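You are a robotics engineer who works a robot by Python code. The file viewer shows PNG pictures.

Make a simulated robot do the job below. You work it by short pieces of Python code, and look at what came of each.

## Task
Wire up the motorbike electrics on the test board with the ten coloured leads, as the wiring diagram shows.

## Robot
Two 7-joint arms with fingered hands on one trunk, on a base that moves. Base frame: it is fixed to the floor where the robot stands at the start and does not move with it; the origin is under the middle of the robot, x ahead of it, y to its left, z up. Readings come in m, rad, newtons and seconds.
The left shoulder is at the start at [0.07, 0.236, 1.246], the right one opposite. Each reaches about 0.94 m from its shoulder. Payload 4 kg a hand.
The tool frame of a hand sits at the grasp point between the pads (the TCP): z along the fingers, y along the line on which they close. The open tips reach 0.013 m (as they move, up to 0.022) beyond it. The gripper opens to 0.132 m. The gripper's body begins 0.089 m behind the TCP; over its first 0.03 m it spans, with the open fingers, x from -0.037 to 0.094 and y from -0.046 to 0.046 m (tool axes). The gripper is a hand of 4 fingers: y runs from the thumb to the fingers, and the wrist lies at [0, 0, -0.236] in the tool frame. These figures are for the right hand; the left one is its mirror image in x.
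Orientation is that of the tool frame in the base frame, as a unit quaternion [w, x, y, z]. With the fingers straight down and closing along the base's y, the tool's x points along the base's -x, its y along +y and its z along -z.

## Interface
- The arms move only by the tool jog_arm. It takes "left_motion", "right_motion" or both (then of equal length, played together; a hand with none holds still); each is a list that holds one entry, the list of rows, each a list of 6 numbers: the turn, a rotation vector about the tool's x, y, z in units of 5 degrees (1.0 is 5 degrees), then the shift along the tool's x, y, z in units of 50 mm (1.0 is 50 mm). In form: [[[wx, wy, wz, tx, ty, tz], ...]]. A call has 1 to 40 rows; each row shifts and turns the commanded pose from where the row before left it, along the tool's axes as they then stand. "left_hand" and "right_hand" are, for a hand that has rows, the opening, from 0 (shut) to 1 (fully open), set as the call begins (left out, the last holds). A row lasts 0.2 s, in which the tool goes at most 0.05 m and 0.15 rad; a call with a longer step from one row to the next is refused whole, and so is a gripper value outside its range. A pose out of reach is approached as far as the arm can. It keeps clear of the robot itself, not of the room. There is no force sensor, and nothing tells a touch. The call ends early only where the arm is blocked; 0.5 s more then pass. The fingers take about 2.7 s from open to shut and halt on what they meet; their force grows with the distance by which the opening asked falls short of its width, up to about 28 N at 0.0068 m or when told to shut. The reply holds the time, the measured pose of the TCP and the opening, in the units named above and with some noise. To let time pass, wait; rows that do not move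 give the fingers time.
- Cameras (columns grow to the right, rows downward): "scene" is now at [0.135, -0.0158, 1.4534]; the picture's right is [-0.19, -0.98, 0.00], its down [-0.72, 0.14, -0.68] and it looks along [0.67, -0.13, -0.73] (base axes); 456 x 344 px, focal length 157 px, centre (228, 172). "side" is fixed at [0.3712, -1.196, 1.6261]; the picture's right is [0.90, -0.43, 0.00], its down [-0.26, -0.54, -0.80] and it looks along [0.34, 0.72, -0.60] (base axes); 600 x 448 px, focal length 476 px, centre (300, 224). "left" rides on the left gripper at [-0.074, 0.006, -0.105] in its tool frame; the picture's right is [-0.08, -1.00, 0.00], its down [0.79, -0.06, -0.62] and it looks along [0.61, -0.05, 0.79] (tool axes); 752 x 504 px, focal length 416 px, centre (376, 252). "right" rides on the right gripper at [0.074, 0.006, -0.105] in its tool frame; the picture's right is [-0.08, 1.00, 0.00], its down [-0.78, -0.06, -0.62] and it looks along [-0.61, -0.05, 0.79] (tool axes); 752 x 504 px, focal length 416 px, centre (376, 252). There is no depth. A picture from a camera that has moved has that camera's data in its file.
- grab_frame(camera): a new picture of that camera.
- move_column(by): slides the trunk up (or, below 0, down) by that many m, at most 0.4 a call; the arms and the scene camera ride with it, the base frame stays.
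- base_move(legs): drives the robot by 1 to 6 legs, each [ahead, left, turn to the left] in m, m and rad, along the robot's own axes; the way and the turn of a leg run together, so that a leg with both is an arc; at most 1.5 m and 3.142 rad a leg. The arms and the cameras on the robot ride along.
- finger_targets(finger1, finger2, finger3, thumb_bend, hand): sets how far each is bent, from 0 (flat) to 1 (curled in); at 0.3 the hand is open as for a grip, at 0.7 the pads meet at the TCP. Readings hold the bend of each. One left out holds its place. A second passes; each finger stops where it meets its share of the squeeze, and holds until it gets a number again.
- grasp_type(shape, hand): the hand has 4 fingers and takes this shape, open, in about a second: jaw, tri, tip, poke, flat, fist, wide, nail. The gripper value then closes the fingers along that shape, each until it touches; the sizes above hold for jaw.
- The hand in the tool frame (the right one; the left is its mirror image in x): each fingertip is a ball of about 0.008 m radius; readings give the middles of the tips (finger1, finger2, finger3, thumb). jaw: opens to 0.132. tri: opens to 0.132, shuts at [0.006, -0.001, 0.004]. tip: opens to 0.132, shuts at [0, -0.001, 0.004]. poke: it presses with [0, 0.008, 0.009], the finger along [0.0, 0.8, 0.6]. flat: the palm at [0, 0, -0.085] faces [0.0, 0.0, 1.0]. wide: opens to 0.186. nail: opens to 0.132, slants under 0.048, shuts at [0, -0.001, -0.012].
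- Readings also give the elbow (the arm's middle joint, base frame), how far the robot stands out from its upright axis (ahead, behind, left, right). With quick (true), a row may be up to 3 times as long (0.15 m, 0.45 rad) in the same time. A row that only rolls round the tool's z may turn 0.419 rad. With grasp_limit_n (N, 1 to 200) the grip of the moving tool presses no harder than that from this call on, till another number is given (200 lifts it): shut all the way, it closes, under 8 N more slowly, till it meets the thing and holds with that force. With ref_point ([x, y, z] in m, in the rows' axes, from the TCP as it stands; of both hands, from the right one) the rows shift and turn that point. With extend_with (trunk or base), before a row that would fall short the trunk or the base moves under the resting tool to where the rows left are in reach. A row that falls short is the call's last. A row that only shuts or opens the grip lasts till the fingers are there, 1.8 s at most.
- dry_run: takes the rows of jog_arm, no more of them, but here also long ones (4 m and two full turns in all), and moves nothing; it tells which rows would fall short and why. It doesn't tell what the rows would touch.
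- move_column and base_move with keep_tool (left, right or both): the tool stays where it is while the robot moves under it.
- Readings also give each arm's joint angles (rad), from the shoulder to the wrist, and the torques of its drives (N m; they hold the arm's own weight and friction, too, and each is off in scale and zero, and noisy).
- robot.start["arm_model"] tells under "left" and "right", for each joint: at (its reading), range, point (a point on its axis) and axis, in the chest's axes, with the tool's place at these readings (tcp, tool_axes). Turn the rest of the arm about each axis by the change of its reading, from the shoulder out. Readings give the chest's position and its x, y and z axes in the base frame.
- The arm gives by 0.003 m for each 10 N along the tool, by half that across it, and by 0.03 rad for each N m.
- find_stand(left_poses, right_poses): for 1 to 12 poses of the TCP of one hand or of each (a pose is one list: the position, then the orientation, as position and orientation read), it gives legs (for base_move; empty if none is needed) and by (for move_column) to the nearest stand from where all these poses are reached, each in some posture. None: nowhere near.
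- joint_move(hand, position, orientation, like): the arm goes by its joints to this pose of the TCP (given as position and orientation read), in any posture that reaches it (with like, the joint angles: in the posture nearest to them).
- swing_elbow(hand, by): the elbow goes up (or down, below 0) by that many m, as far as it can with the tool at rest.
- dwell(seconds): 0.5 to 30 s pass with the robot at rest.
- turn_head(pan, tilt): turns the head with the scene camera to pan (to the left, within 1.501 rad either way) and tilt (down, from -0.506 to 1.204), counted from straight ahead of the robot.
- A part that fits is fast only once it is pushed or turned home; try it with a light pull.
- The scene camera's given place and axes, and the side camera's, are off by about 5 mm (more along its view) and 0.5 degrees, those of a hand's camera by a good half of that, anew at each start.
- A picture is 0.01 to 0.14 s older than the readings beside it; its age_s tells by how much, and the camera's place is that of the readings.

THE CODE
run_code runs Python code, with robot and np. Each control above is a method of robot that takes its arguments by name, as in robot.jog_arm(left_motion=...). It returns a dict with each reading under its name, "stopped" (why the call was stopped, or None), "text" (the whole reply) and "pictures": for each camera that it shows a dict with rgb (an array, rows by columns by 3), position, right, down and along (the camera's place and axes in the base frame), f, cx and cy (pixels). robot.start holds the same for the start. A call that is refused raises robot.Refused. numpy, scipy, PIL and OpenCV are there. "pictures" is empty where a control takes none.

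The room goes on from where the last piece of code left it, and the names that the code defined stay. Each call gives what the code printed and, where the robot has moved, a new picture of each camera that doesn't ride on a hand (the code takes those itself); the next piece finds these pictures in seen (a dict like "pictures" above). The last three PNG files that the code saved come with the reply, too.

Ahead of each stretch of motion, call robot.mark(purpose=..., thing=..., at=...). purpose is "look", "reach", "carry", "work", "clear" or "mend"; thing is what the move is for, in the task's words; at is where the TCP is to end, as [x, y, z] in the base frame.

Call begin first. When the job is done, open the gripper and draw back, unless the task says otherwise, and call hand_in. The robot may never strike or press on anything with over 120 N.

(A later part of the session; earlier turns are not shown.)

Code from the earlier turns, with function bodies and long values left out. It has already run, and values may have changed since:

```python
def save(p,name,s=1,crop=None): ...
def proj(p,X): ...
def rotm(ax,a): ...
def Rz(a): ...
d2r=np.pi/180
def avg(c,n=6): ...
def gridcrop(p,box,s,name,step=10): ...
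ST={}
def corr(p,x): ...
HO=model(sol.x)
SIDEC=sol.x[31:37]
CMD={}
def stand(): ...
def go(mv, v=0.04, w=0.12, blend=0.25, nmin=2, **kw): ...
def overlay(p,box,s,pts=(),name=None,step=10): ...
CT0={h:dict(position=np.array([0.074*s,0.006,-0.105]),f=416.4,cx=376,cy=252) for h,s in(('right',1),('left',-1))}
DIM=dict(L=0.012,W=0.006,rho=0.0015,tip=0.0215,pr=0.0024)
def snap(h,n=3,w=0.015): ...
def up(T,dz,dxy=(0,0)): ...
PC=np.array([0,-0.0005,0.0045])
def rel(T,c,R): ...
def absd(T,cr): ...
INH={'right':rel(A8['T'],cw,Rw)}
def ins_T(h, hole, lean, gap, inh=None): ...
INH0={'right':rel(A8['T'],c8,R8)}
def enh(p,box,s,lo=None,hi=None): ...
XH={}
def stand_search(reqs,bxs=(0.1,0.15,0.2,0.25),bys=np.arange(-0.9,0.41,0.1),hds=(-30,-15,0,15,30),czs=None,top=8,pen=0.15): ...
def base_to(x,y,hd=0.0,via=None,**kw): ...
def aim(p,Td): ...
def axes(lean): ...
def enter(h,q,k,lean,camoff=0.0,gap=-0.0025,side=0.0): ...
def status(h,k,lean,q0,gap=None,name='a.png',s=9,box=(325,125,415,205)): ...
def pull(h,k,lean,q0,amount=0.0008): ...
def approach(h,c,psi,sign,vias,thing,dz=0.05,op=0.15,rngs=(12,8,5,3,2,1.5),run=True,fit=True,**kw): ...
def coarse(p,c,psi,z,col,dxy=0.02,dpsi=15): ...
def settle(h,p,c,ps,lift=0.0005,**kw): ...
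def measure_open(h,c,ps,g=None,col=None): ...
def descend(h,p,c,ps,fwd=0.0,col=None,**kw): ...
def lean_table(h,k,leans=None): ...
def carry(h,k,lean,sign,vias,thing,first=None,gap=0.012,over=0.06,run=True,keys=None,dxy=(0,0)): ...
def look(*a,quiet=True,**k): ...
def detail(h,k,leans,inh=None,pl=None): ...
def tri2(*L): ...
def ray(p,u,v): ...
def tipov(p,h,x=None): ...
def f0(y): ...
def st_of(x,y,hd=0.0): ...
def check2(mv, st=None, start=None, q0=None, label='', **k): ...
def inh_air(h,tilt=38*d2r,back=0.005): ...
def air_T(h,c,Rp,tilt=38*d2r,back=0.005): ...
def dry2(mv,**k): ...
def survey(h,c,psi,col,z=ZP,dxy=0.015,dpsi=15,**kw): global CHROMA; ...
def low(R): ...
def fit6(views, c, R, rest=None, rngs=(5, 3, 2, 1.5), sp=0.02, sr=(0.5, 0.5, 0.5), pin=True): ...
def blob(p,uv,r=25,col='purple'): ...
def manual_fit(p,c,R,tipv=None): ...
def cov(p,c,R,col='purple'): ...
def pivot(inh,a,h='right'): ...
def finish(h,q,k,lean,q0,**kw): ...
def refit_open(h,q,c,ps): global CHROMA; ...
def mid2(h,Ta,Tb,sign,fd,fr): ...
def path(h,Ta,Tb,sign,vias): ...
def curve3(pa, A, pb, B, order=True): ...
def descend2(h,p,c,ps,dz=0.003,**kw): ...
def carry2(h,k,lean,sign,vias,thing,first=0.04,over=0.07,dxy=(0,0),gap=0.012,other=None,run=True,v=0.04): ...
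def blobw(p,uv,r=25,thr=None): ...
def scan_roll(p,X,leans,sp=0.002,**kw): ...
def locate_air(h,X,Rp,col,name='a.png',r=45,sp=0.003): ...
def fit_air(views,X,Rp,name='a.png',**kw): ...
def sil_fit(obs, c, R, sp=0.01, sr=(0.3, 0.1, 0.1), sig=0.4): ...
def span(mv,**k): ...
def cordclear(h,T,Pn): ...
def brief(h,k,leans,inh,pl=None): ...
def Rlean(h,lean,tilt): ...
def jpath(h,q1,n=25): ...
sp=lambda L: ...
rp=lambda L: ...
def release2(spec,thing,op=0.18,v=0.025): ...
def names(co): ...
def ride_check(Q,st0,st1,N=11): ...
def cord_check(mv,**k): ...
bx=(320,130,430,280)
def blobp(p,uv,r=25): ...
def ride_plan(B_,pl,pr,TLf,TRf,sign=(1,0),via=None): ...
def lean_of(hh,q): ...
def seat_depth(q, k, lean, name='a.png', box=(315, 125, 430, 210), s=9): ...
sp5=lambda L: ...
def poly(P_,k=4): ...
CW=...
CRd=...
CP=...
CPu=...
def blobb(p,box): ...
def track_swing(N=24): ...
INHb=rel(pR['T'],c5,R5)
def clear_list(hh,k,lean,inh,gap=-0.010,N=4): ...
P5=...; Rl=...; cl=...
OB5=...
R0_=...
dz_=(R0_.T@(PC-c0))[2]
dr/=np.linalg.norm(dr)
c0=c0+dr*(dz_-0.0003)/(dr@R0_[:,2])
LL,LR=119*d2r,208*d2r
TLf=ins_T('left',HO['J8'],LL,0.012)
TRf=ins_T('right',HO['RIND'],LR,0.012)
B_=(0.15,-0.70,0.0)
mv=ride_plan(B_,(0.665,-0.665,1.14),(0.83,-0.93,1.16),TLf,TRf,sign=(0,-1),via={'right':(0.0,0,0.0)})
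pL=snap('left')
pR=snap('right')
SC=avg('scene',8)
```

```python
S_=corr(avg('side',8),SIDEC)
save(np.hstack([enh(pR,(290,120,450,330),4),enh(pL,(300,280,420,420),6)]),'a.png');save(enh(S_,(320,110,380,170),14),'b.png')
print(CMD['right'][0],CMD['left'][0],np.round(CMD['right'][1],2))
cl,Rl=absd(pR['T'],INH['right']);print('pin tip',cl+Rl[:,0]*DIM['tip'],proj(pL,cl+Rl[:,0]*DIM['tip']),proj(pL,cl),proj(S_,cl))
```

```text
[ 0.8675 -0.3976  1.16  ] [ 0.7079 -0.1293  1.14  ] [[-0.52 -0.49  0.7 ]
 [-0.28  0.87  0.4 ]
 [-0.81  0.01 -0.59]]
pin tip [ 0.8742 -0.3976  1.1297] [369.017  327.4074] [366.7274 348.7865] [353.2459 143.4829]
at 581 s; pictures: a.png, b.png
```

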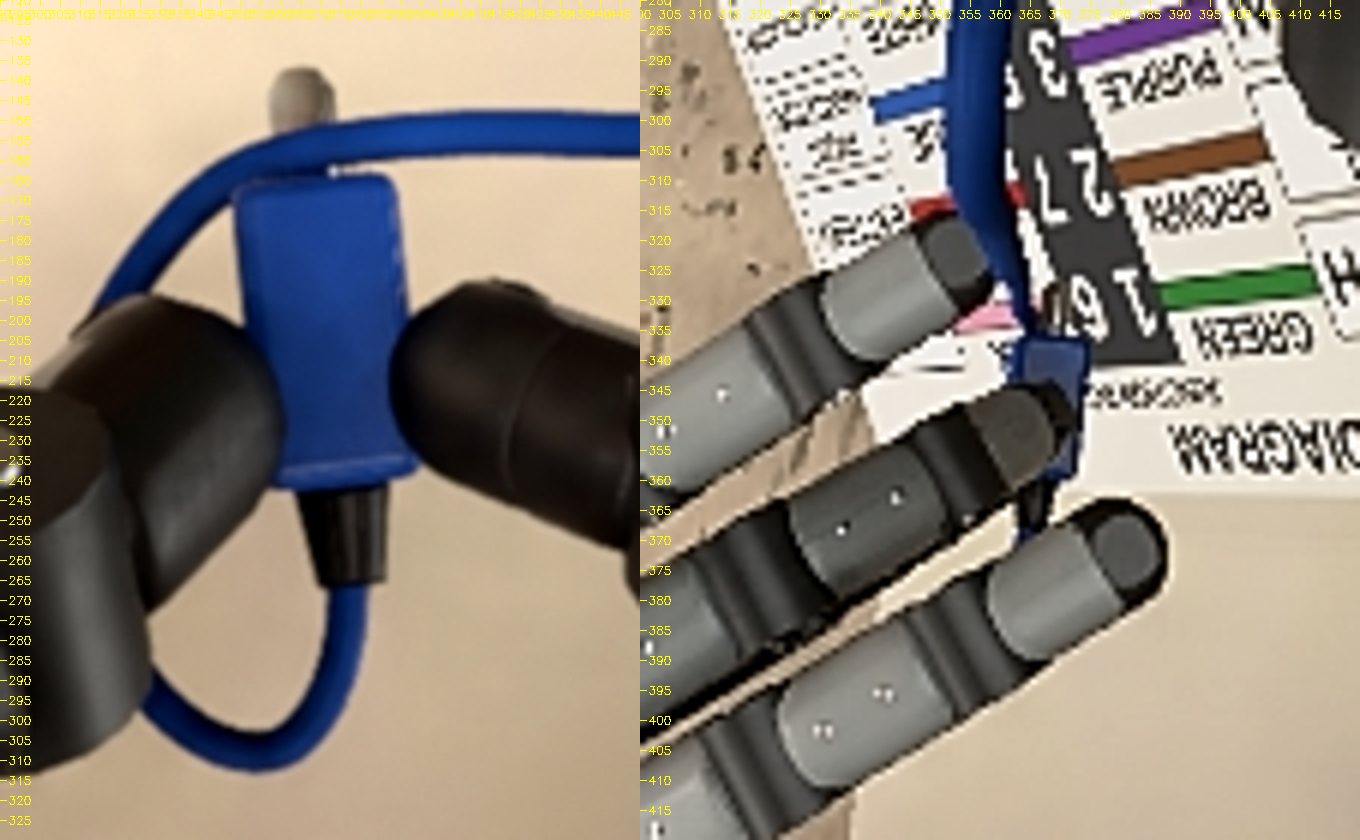

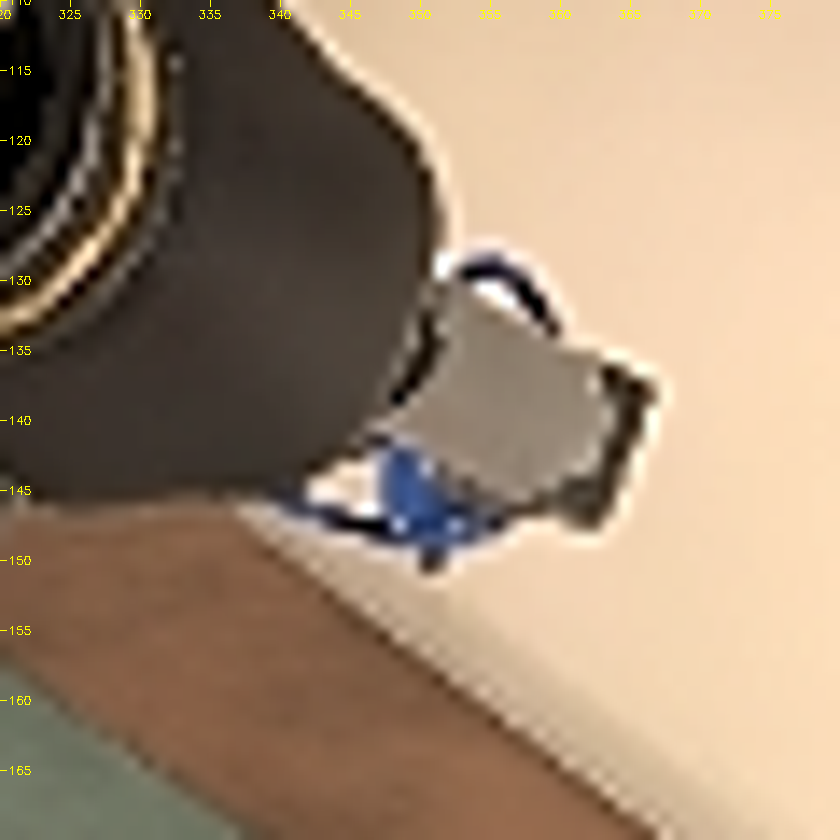

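```python
T0R=CMD['right'];T0L=CMD['left'];hv,sv=axes(208*d2r)
R1=rotm(hv,-30*d2r)@T0R[1];R2=Rz(35*d2r)@R1;R3=Rz(35*d2r)@T0R[1]
s1={'right':[(np.array([0.855,-0.385,1.22]),R1)],'left':[(np.array([0.725,-0.14,1.06]),T0L[1])]}
s2={'right':[(np.array([0.845,-0.385,1.22]),R2)],'left':[(np.array([0.74,-0.13,1.06]),T0L[1])]}
s3={'right':[(np.array([0.85,-0.40,1.15]),R3)],'left':[(np.array([0.72,-0.115,1.26]),T0L[1])]}
allm={hh:s1[hh]+s2[hh]+s3[hh] for hh in s1};check2(allm);span(allm)
mv={hh:s1[hh]+s2[hh] for hh in s1};span(s1)
if dry2(s1):
    robot.mark(purpose='mend',thing='blue cord looped round the held plug',at=[float(x) for x in s1['right'][0][0]])
    go(s1,v=0.022,w=0.10);print(ST['left_opening'],ST['right_opening'])
pL=snap('left');pR=snap('right');save(np.hstack([pL['rgb'],pR['rgb']]),'b.png')
```

```text
right 13 rows err 0.0000 margin 0.54 room 0.094 shelf @7 end 0.141 diagram q [ 1.56  1.06 -1.66  1.51 -0.67  0.54 -0.45]
 left 13 rows err 0.0000 margin 0.43 room 0.152 mat @3 end 0.184 shelf q [ 1.98  0.8  -1.63  2.04 -1.03  0.24  0.39]
   arm-arm 0.192 @9 end 0.224
  span now 0.313 max 0.332 end 0.332
  span now 0.313 max 0.320 end 0.320
6 rows: every row is in reach
right 7 rows; err mm [-0.7 -3.  -0.4] deg [-0.14 -0.02 -0.04] q [1.367, 1.173, -1.274, 1.782, -0.677, 0.213, 0.429]
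left 7 rows; err mm [-2.1 -3.8  0. ] deg [ 0.04  0.09 -0.04] q [1.447, 0.745, -1.593, 1.995, -0.895, -0.18, 0.131]
0.0097 0.0088
at 583 s; pictures: scene, side, b.png
```

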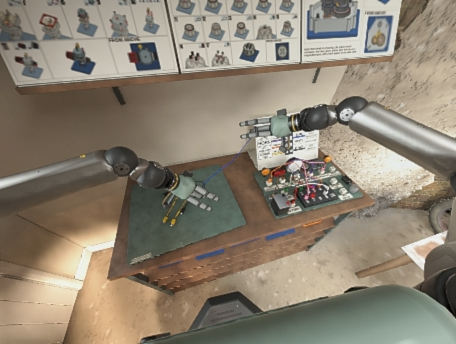

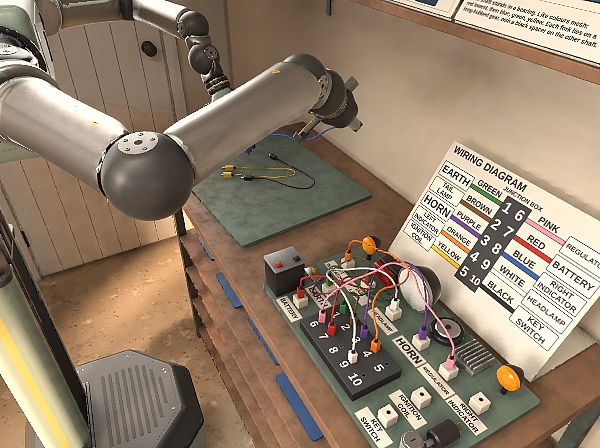

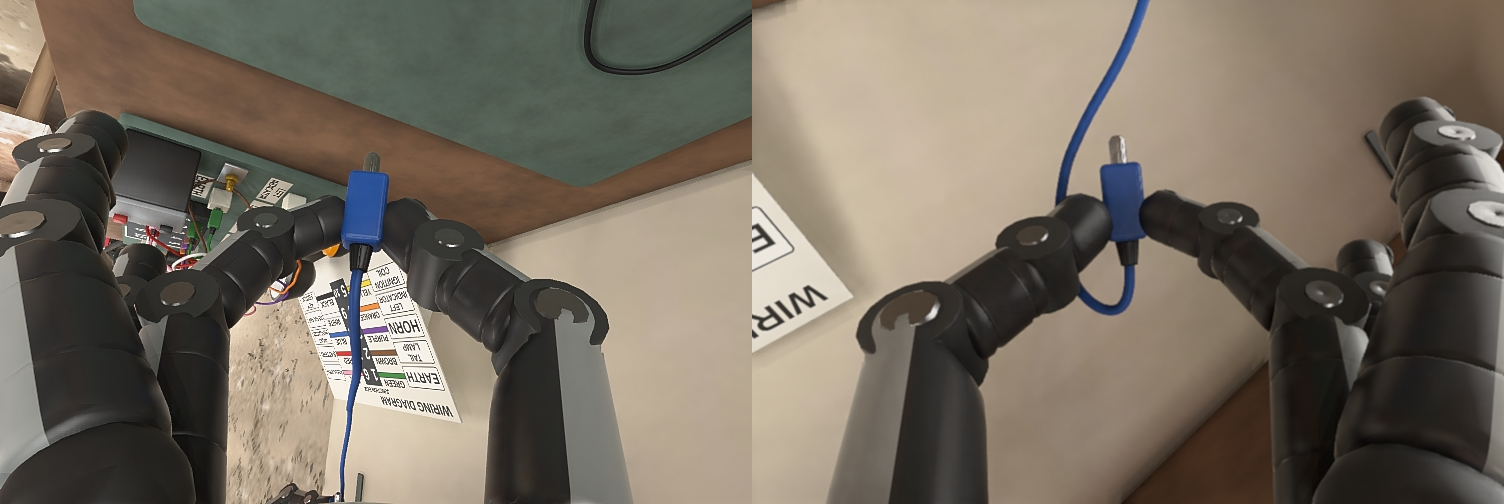

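```python
R2=Rz(45*d2r)@rotm(hv,-10*d2r)@T0R[1];R3=Rz(50*d2r)@T0R[1]
s2={'right':[(np.array([0.835,-0.405,1.19]),R2)],'left':[(np.array([0.745,-0.10,1.12]),T0L[1])]}
s3={'right':[(np.array([0.83,-0.40,1.13]),R3)],'left':[(np.array([0.745,-0.095,1.29]),T0L[1])]}
mv={hh:s2[hh]+s3[hh] for hh in s2};check2(mv);span(mv)
if dry2(mv):
    go(mv,v=0.025,w=0.11);print(ST['left_opening'],ST['right_opening'])
pL=snap('left');pR=snap('right');save(np.hstack([pL['rgb'],pR['rgb']]),'b.png')
```

```text
right 10 rows err 0.0000 margin 0.54 room 0.120 shelf @6 end 0.144 diagram q [ 1.59  0.95 -1.75  1.32 -0.79  0.81 -0.74]
 left 10 rows err 0.0000 margin 0.39 room 0.154 shelf @8 end 0.149 shelf q [ 2.03  0.8  -1.63  1.93 -1.07  0.34  0.3 ]
   arm-arm 0.203 @3 end 0.263
  span now 0.320 max 0.355 end 0.355
10 rows: every row is in reach
right 12 rows; err mm [-1.2 -1.6  0.8] deg [-0.11  0.02 -0.06] q [1.543, 0.969, -1.644, 1.328, -0.867, 0.775, -0.782]
left 12 rows; err mm [-0.8 -3.9  1. ] deg [ 0.04  0.09 -0.04] q [1.871, 0.791, -1.395, 1.92, -1.232, 0.276, 0.278]
0.0097 0.009
at 586 s; pictures: scene, side, b.png
```

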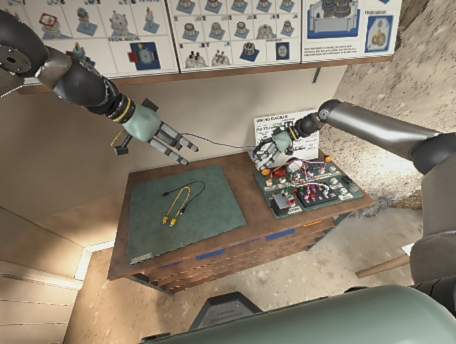

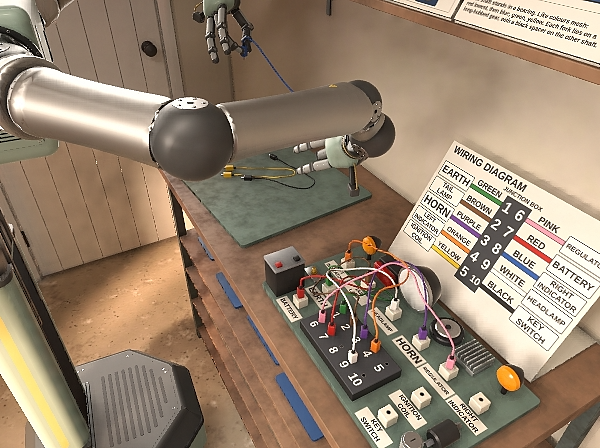

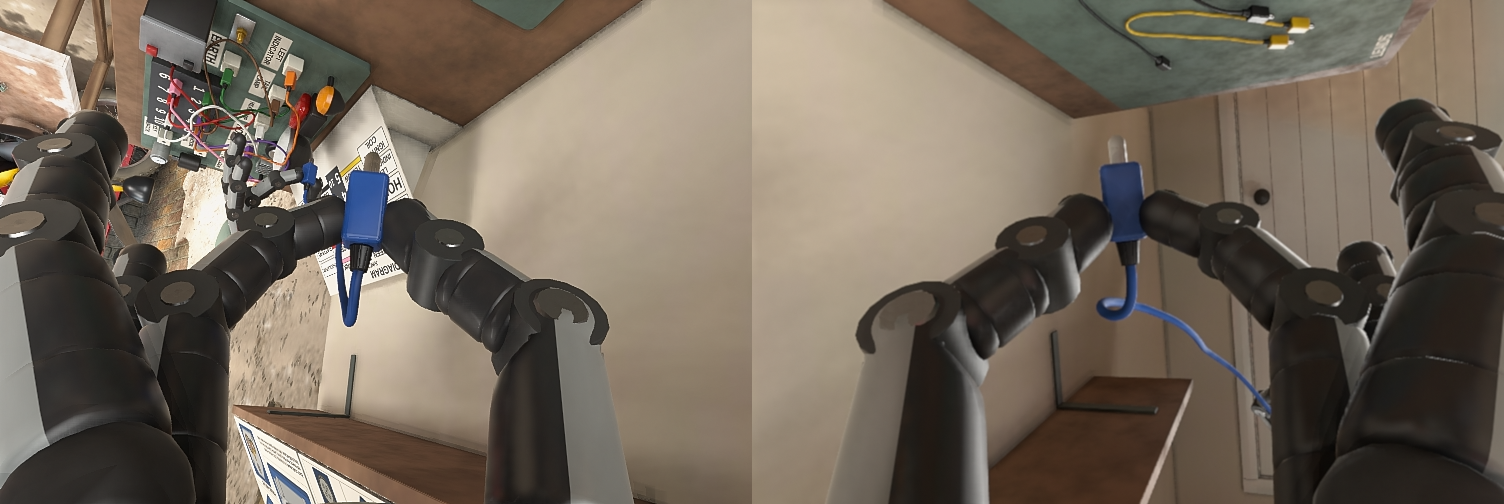

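```python
st1=st_of(*B_);st0=stand();Q={hh:np.array(ST[hh+'_joint angles']) for hh in('left','right')};ride_check(Q,st0,st1)
r=base_to(*B_);print(r['stopped'],CMD['left'][0],CMD['right'][0])
pR=snap('right');CHROMA=True
for a_ in (-4,-2,0,2):
    c6,R6,Es,I=fit6([pR],*absd(pR['T'],pivot(INHb,a_*d2r)),rngs=(3,2,1.5),sp=0.001,sr=(0.03,0.2,0.05));c0,R0_=rel(pR['T'],c6,R6);print('tilt',np.degrees(np.arccos(R0_[2,0])),np.round(R0_.T@(PC-c0)*1000,1),I)
save(np.hstack([enh(pR,bx,6),overlay(pR,bx,6,[(Es[0]['e'],(255,0,0)),(Es[0]['uv'],(0,255,255))])]),'a.png')
```

```text
ride {'left': [(np.float64(0.1503), 'shelf'), np.float64(0.273)], 'right': [(np.float64(0.1369), 'term'), np.float64(0.094)]}
base [0.1496, -0.7078, 0.007] t 590.1
None [ 0.7018 -0.6366  1.2904] [ 0.7936 -0.9385  1.1298]
tilt 53.209648260143695 [-5.8  0.5  5. ] {'rms': array([0.27]), 'bias': np.float64(-0.16), 'sd': array([0.2, 0.8, 0.1, 1.3, 1.3, 0.5]), 'cost': np.float64(6.3)}
tilt 53.75824257023163 [-5.8  0.5  5. ] {'rms': array([0.28]), 'bias': np.float64(-0.18), 'sd': array([0.2, 0.8, 0.1, 1.3, 1.2, 0.5]), 'cost': np.float64(5.6)}
tilt 53.731413593731396 [-5.8  0.6  4.8] {'rms': array([0.28]), 'bias': np.float64(-0.21), 'sd': array([0.2, 0.8, 0.1, 1.3, 1.2, 0.5]), 'cost': np.float64(6.8)}
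tilt 59.486696713987314 [-5.6  0.5  5.4] {'rms': array([0.31]), 'bias': np.float64(-0.32), 'sd': array([0.2, 0.7, 0.2, 1.3, 3.4, 0.5]), 'cost': np.float64(7.5)}
at 590 s; pictures: scene, side, a.png
```

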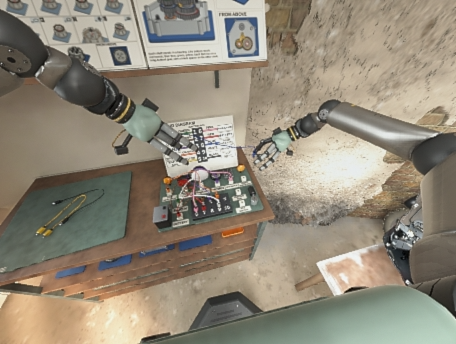

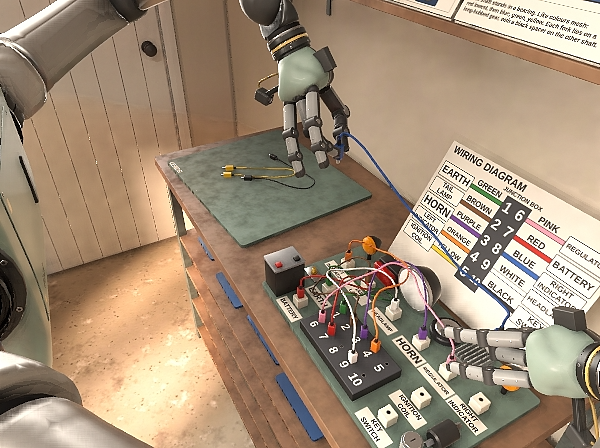

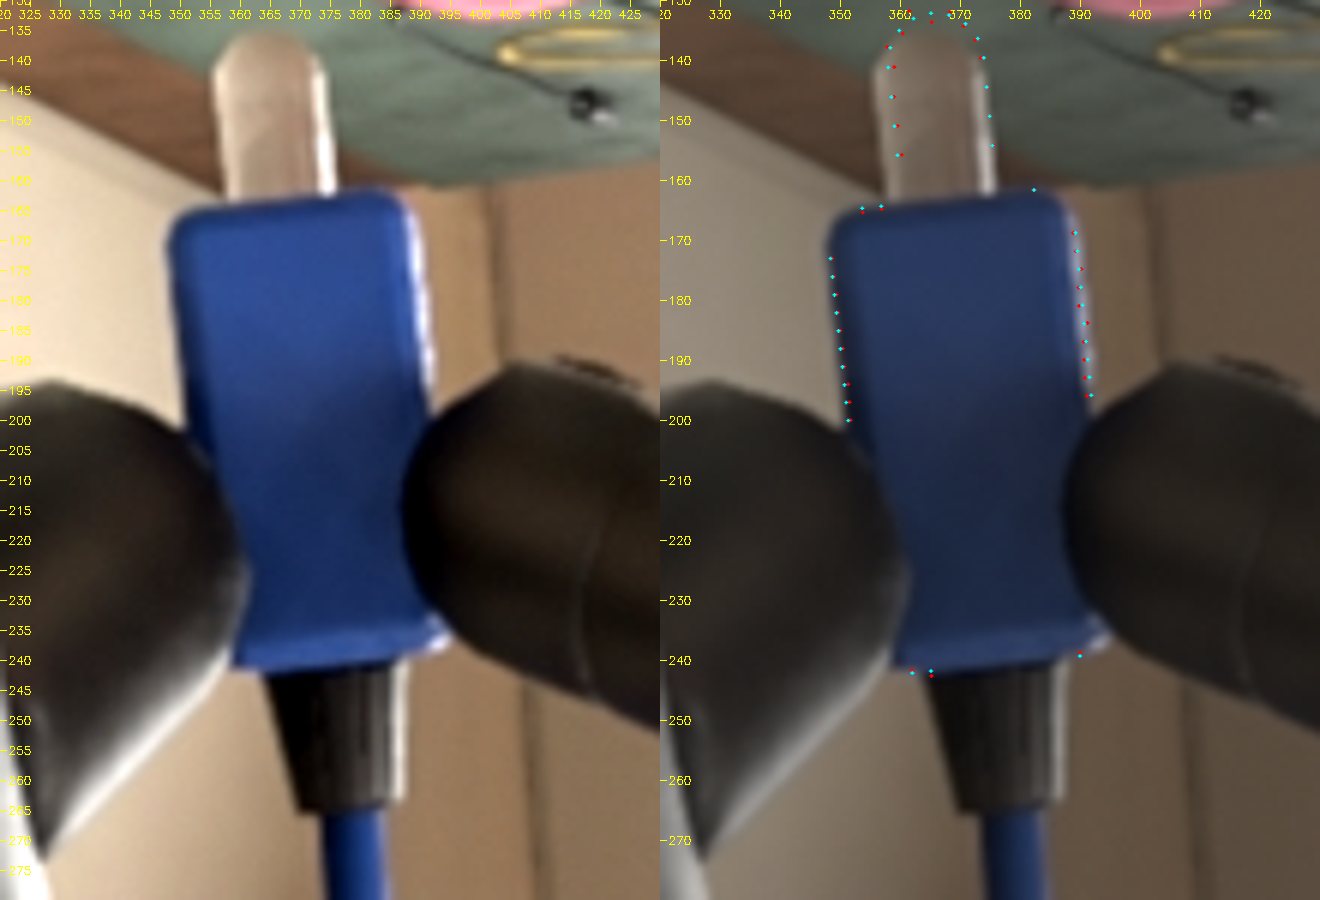

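```python
TL1=ins_T('left',HO['J8'],LL,0.016);TR1=ins_T('right',HO['RIND'],LR,0.016)
mv={'left':[up(TL1,0.08,(-0.02,0.012)),TL1],'right':[up(TR1,0.06,(-0.005,-0.005)),TR1]}
check2(mv);span(mv);cord_check(mv)
if dry2(mv):
    robot.mark(purpose='carry',thing='blue lead',at=[float(x) for x in TL1[0]])
    go(mv,v=0.028,w=0.11);CHROMA=False
    VL=look('left','J8',srch=0.008,name='a.png');VR=look('right','RIND',srch=0.008,name='b.png')
```

```text
left 11 rows err 0.0000 margin 0.30 room 0.022 rJ7 @9 end 0.018 rJ7 q [ 1.38  0.62 -1.82  1.82 -0.63 -0.23  0.01]
 right 11 rows err 0.0000 margin 0.65 room 0.034 rind @9 end 0.022 sCOIL q [ 1.02  0.96 -1.53  1.63 -0.19 -0.25 -0.22]
   arm-arm 0.140 @10 end 0.140
  span now 0.354 max 0.347 end 0.252
  cords left [255, 229, 197, 166, 135, 107, 81, 50, 17, -2, -7]
  cords right [181, 172, 158, 143, 129, 115, 102, 81, 59, 42, 36]
11 rows: every row is in reach
left 14 rows; err mm [-0.2  0.3 -0.6] deg [ 0.16  0.33 -0.26] q [1.299, 0.634, -1.695, 1.824, -0.714, -0.258, -0.03]
right 14 rows; err mm [ 0.2 -0.6  0.9] deg [0.08 0.04 0.34] q [1.045, 0.965, -1.545, 1.648, -0.195, -0.248, -0.209]
  holes
['J8']
  pnp [ 0.7  0.9  0.3 -0.6  0.4  0.1] max res 0.0 hand moved by [ 1.  -0.   0.8]
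  plug [-0.1 -0.3 -0.  -0.1 -0.   4.1] 0.82 tip-hole [-0.7 -0.2 16.6] toward cam 0.1 side 0.7 tilt [-3.9 -1.8]
  holes
['RIND']
  pnp [ 1.1  0.1  0.1 -0.1  0.5  0.2] max res 0.0 hand moved by [-0.5  1.1  0.2]
  plug [-0.1 -0.8 -0.   0.8 -0.   2.5] 0.26 tip-hole [-0.1  0.2 17.2] toward cam 0.0 side -0.2 tilt [ 1.1 -2.2]
at 594 s; pictures: scene, side, a.png, b.png
```

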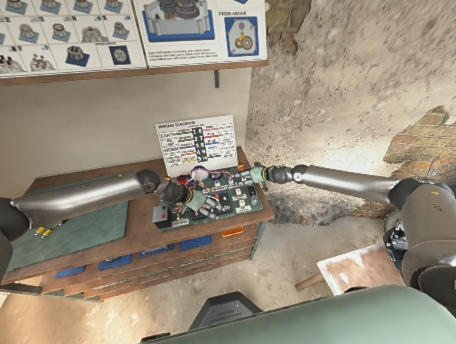

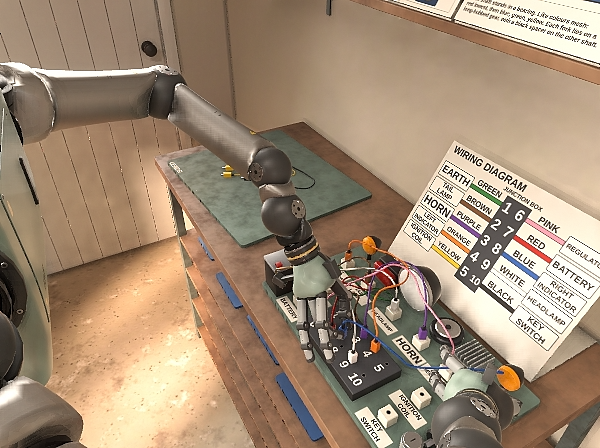

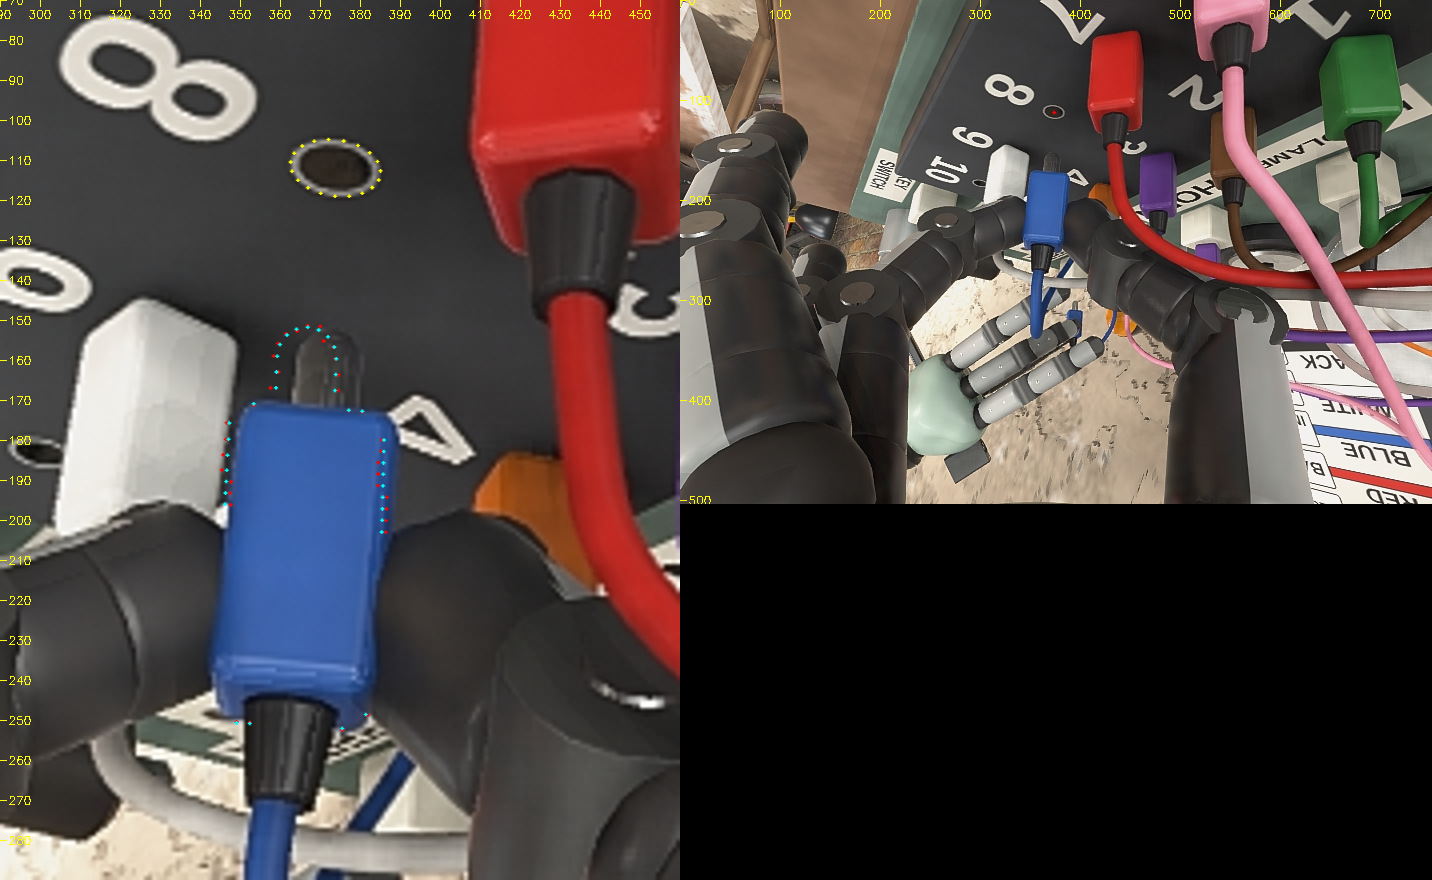

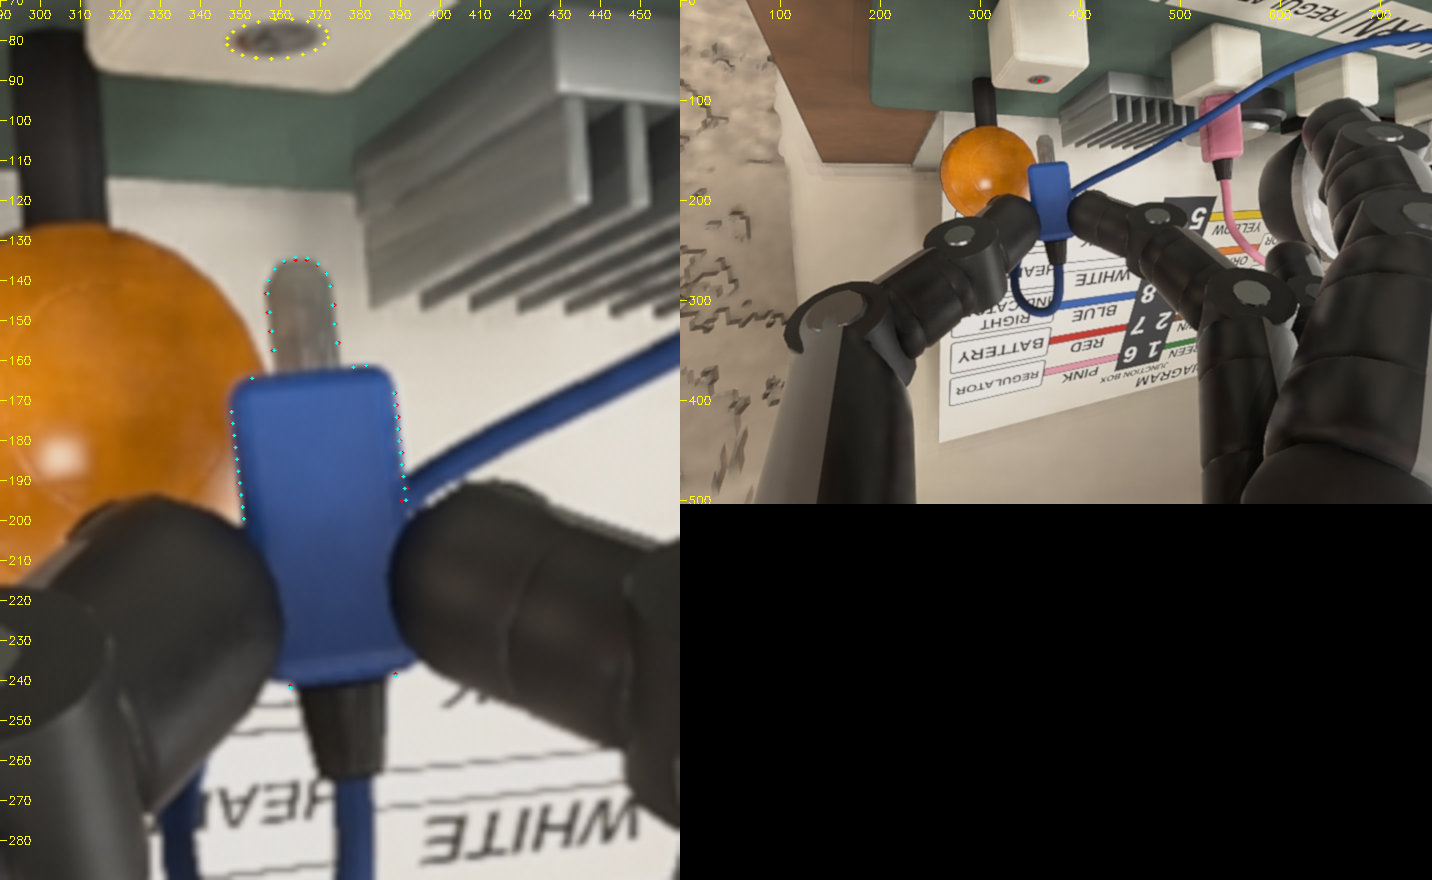

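```python
CHROMA=True;XH['left']=np.zeros(6);INH['left']=INH0['left']
VL=look('left','J8',srch=0.004,name='b.png',prior=(0.0005,0.0005,0.00005,0.01,0.002,0.01))
print(np.round(XH['left']*[1e3,1e3,1e3,57,57,57],1))
```

```text
holes
['J8', 'J10']
  pnp [0.7 0.9 0.7 0.2 0.  0.7] max res 0.02 hand moved by [ 1.1 -0.3  0.5]
  plug [-0.1 -0.4 -0.  -0.4  0.   0.1] 0.36 tip-hole [ 1.1  0.4 16.1] toward cam -0.2 side -1.1 tilt [-0.4  0.1]
[-0.1 -0.4 -0.  -0.4  0.   0.1]
at 594 s; pictures: b.png
```

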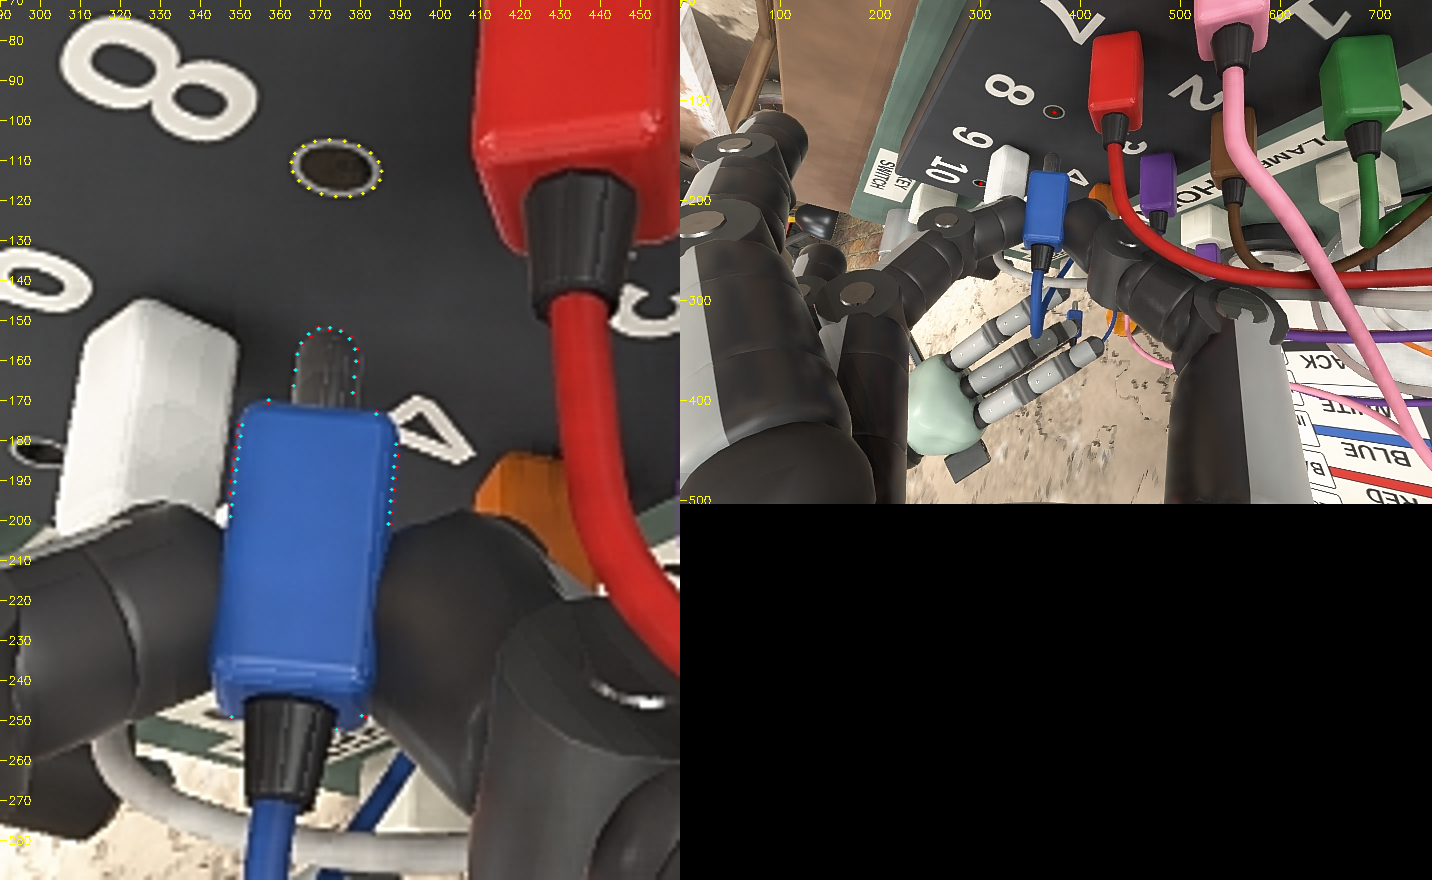

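```python
LL=lean_of('left',VL);print(LL/d2r)
robot.mark(purpose='work',thing='blue plug into hole 8 of the junction box',at=[float(x) for x in ins_T('left',HO['J8'],LL,-0.01)[0]])
B2=enter('left',VL,'J8',LL,camoff=0.0002,gap=-0.003);print(ST['left_bend']);save(B2,'b.png',1.5)
```

```text
119.22429608974986
left 5 rows; err mm [-0.4  1.3  2.1] deg [ 0.18  0.11 -0.16] q [1.262, 0.634, -1.709, 1.806, -0.67, -0.278, -0.073]
  holes ['COIL']   pnp [ 0.7 -0.2  0.1  0.2  0.8 -0. ] max res 0.0 hand moved by [ 0.6  0.4 -0.3]
  plug [-0.2 -0.2 -0.  -0.2 -0.  -0. ] z -1.4 cam 2.0 side -0.1 tilt side -0.3 spring z 1.5 tau [15.65, 1.49, 7.08, 2.62, 0.74, 0.18, -0.16]
[0.27, 0.68, 0.27, 0.68]
at 596 s; pictures: scene, side, a.png, b.png
```

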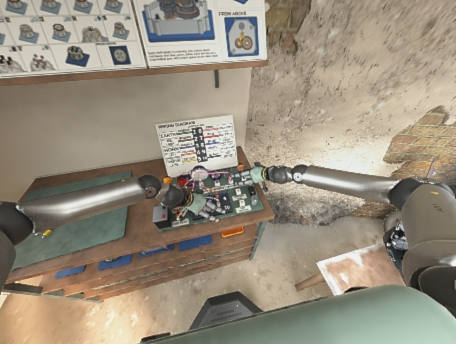

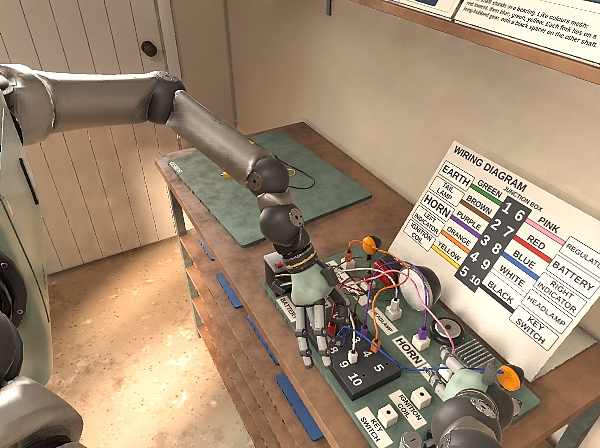

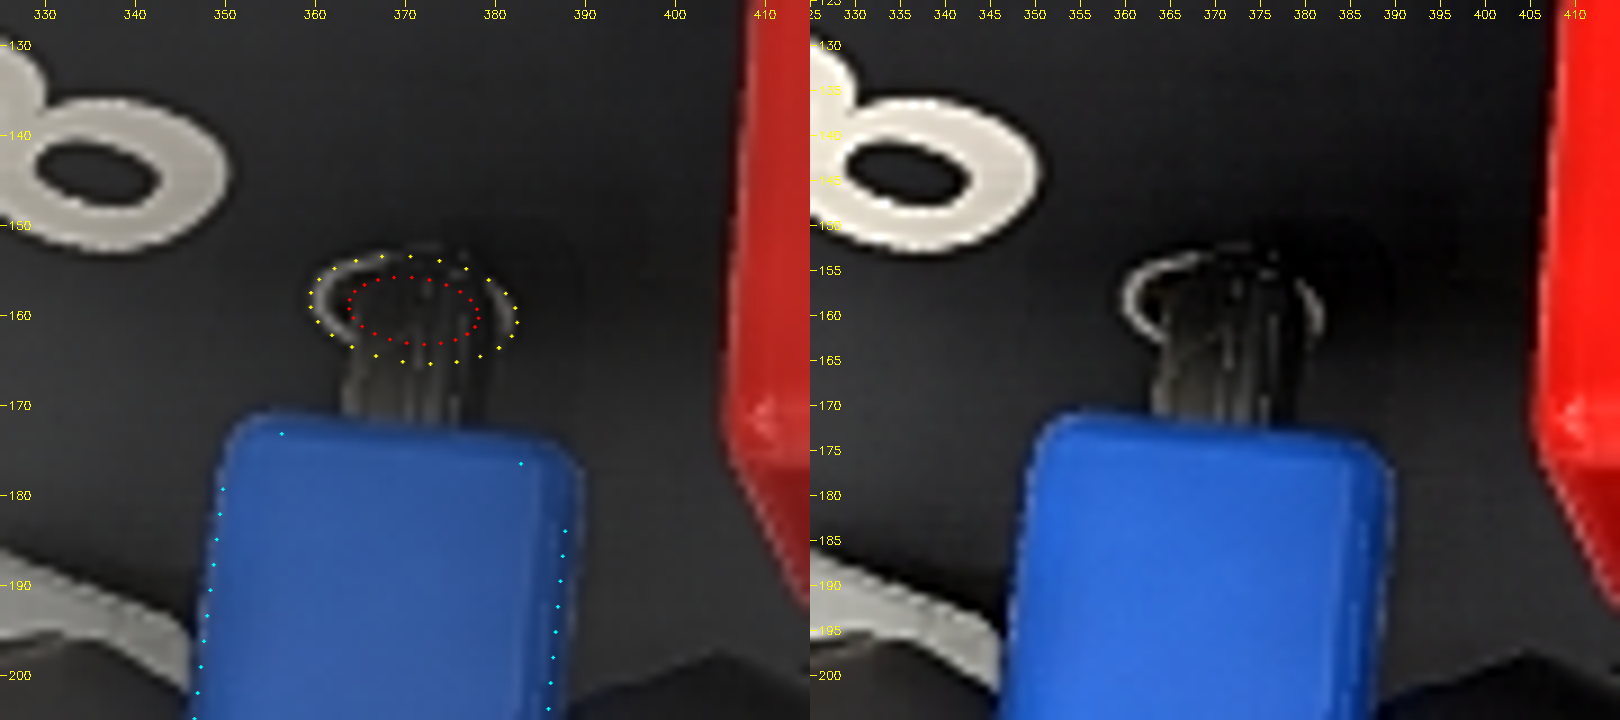

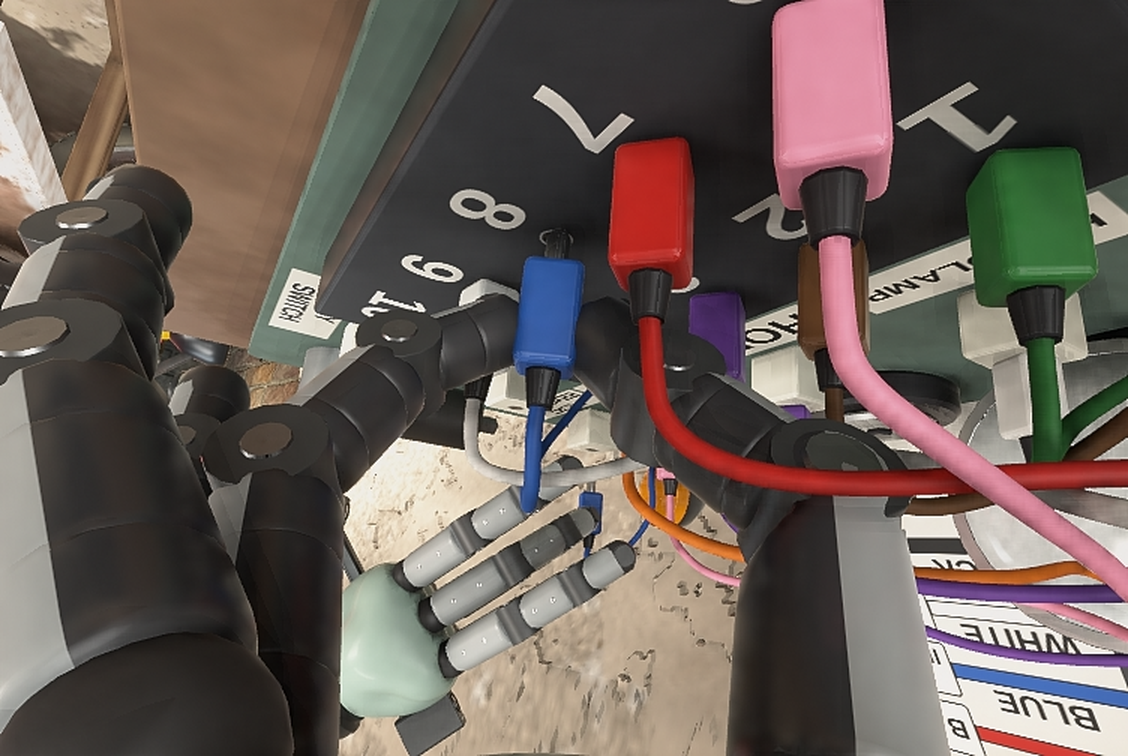

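```python
hv,sv=axes(LL);T=CMD['left']
go({'left':[(T[0]-0.0012*hv+0.0003*sv+[0,0,0.001],T[1]),(T[0]-0.0024*hv+0.0003*sv+[0,0,-0.0005],T[1])]},v=0.003)
B2=status('left','J8',LL,VL);print(ST['left_bend'])
```

```text
left 2 rows; err mm [-0.1  1.7  1.3] deg [ 0.18  0.11 -0.16] q [1.26, 0.625, -1.709, 1.801, -0.67, -0.279, -0.072]
  holes ['COIL']   pnp [ 0.1 -0.2  0.   0.2  0.1  0. ] max res 0.0 hand moved by [ 0.1  0.1 -0.2]
  plug [-0.2 -0.3 -0.  -0.1 -0.  -0.4] z -2.5 cam -0.2 side 0.3 tilt side -0.7 spring z 0.8 tau [16.0, 2.01, 6.67, 2.69, 0.61, 0.38, -0.02]
[0.27, 0.68, 0.27, 0.68]
at 596 s; pictures: scene, side, a.png
```

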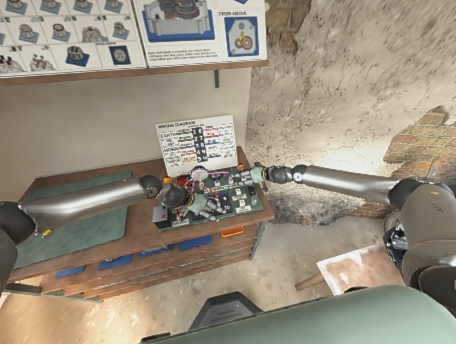

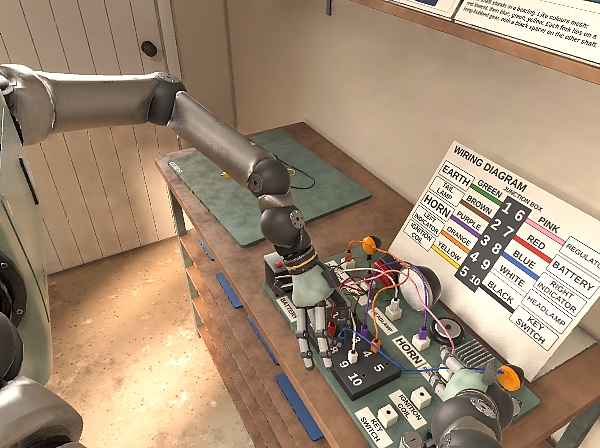

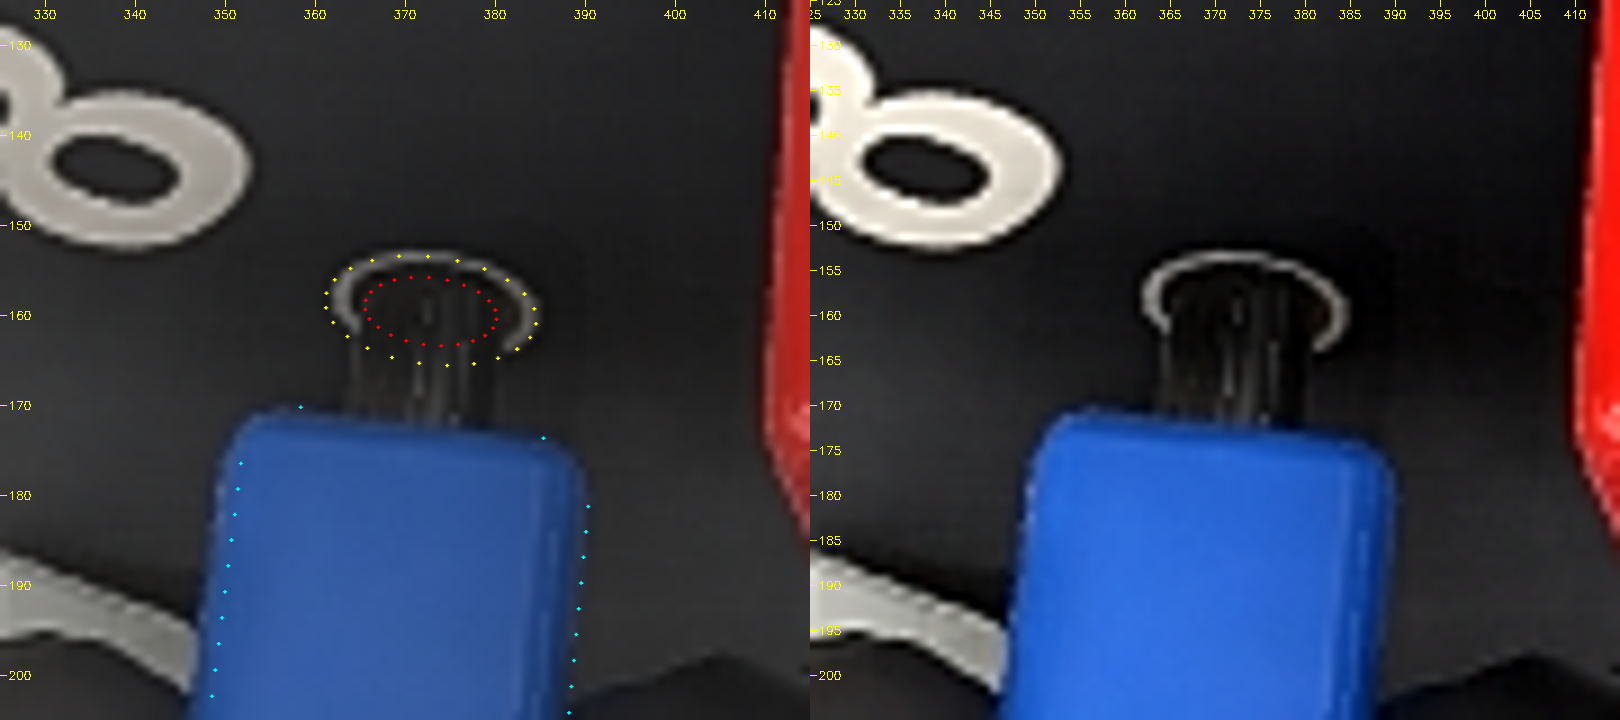

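```python
B3=finish('left',B2,'J8',LL,VL,side=0.0002,spring=0.0075,cam=0);print(ST['left_bend'])
```

```text
left 7 rows; err mm [-0.5  0.7  7.3] deg [-0.11 -0.02 -0.33] q [1.239, 0.621, -1.712, 1.778, -0.644, -0.278, -0.099]
  holes ['COIL']   pnp [ 0.9  0.1  0.1 -0.1  1.  -0.1] max res 0.01 hand moved by [ 0.9  0.5 -0.1]
  plug [-1.  -0.1 -0.  -0.7 -0.   0.7] z -10.7 cam -1.3 side 0.5 tilt side 0.4 spring z 7.1 tau [10.47, 2.09, 1.77, 1.11, -0.98, 0.26, -0.12]
left 4 rows; err mm [ 0.3  0.3 -1.4] deg [ 0.35  0.18 -0.1 ] q [1.244, 0.621, -1.709, 1.787, -0.661, -0.281, -0.086]
  holes ['COIL']   pnp [ 0.2 -0.1  0.   0.1  0.2 -0. ] max res 0.0 hand moved by [ 0.2  0.1 -0.1]
  plug [-0.2 -0.  -0.  -0.  -0.  -0.9] z -10.8 cam -1.4 side 0.2 tilt side -1.1 spring z -1.5 tau [17.26, 0.84, 7.98, 3.55, 1.03, 0.75, -0.11]
[0.27, 0.68, 0.27, 0.68]
at 599 s; pictures: scene, side, a.png
```

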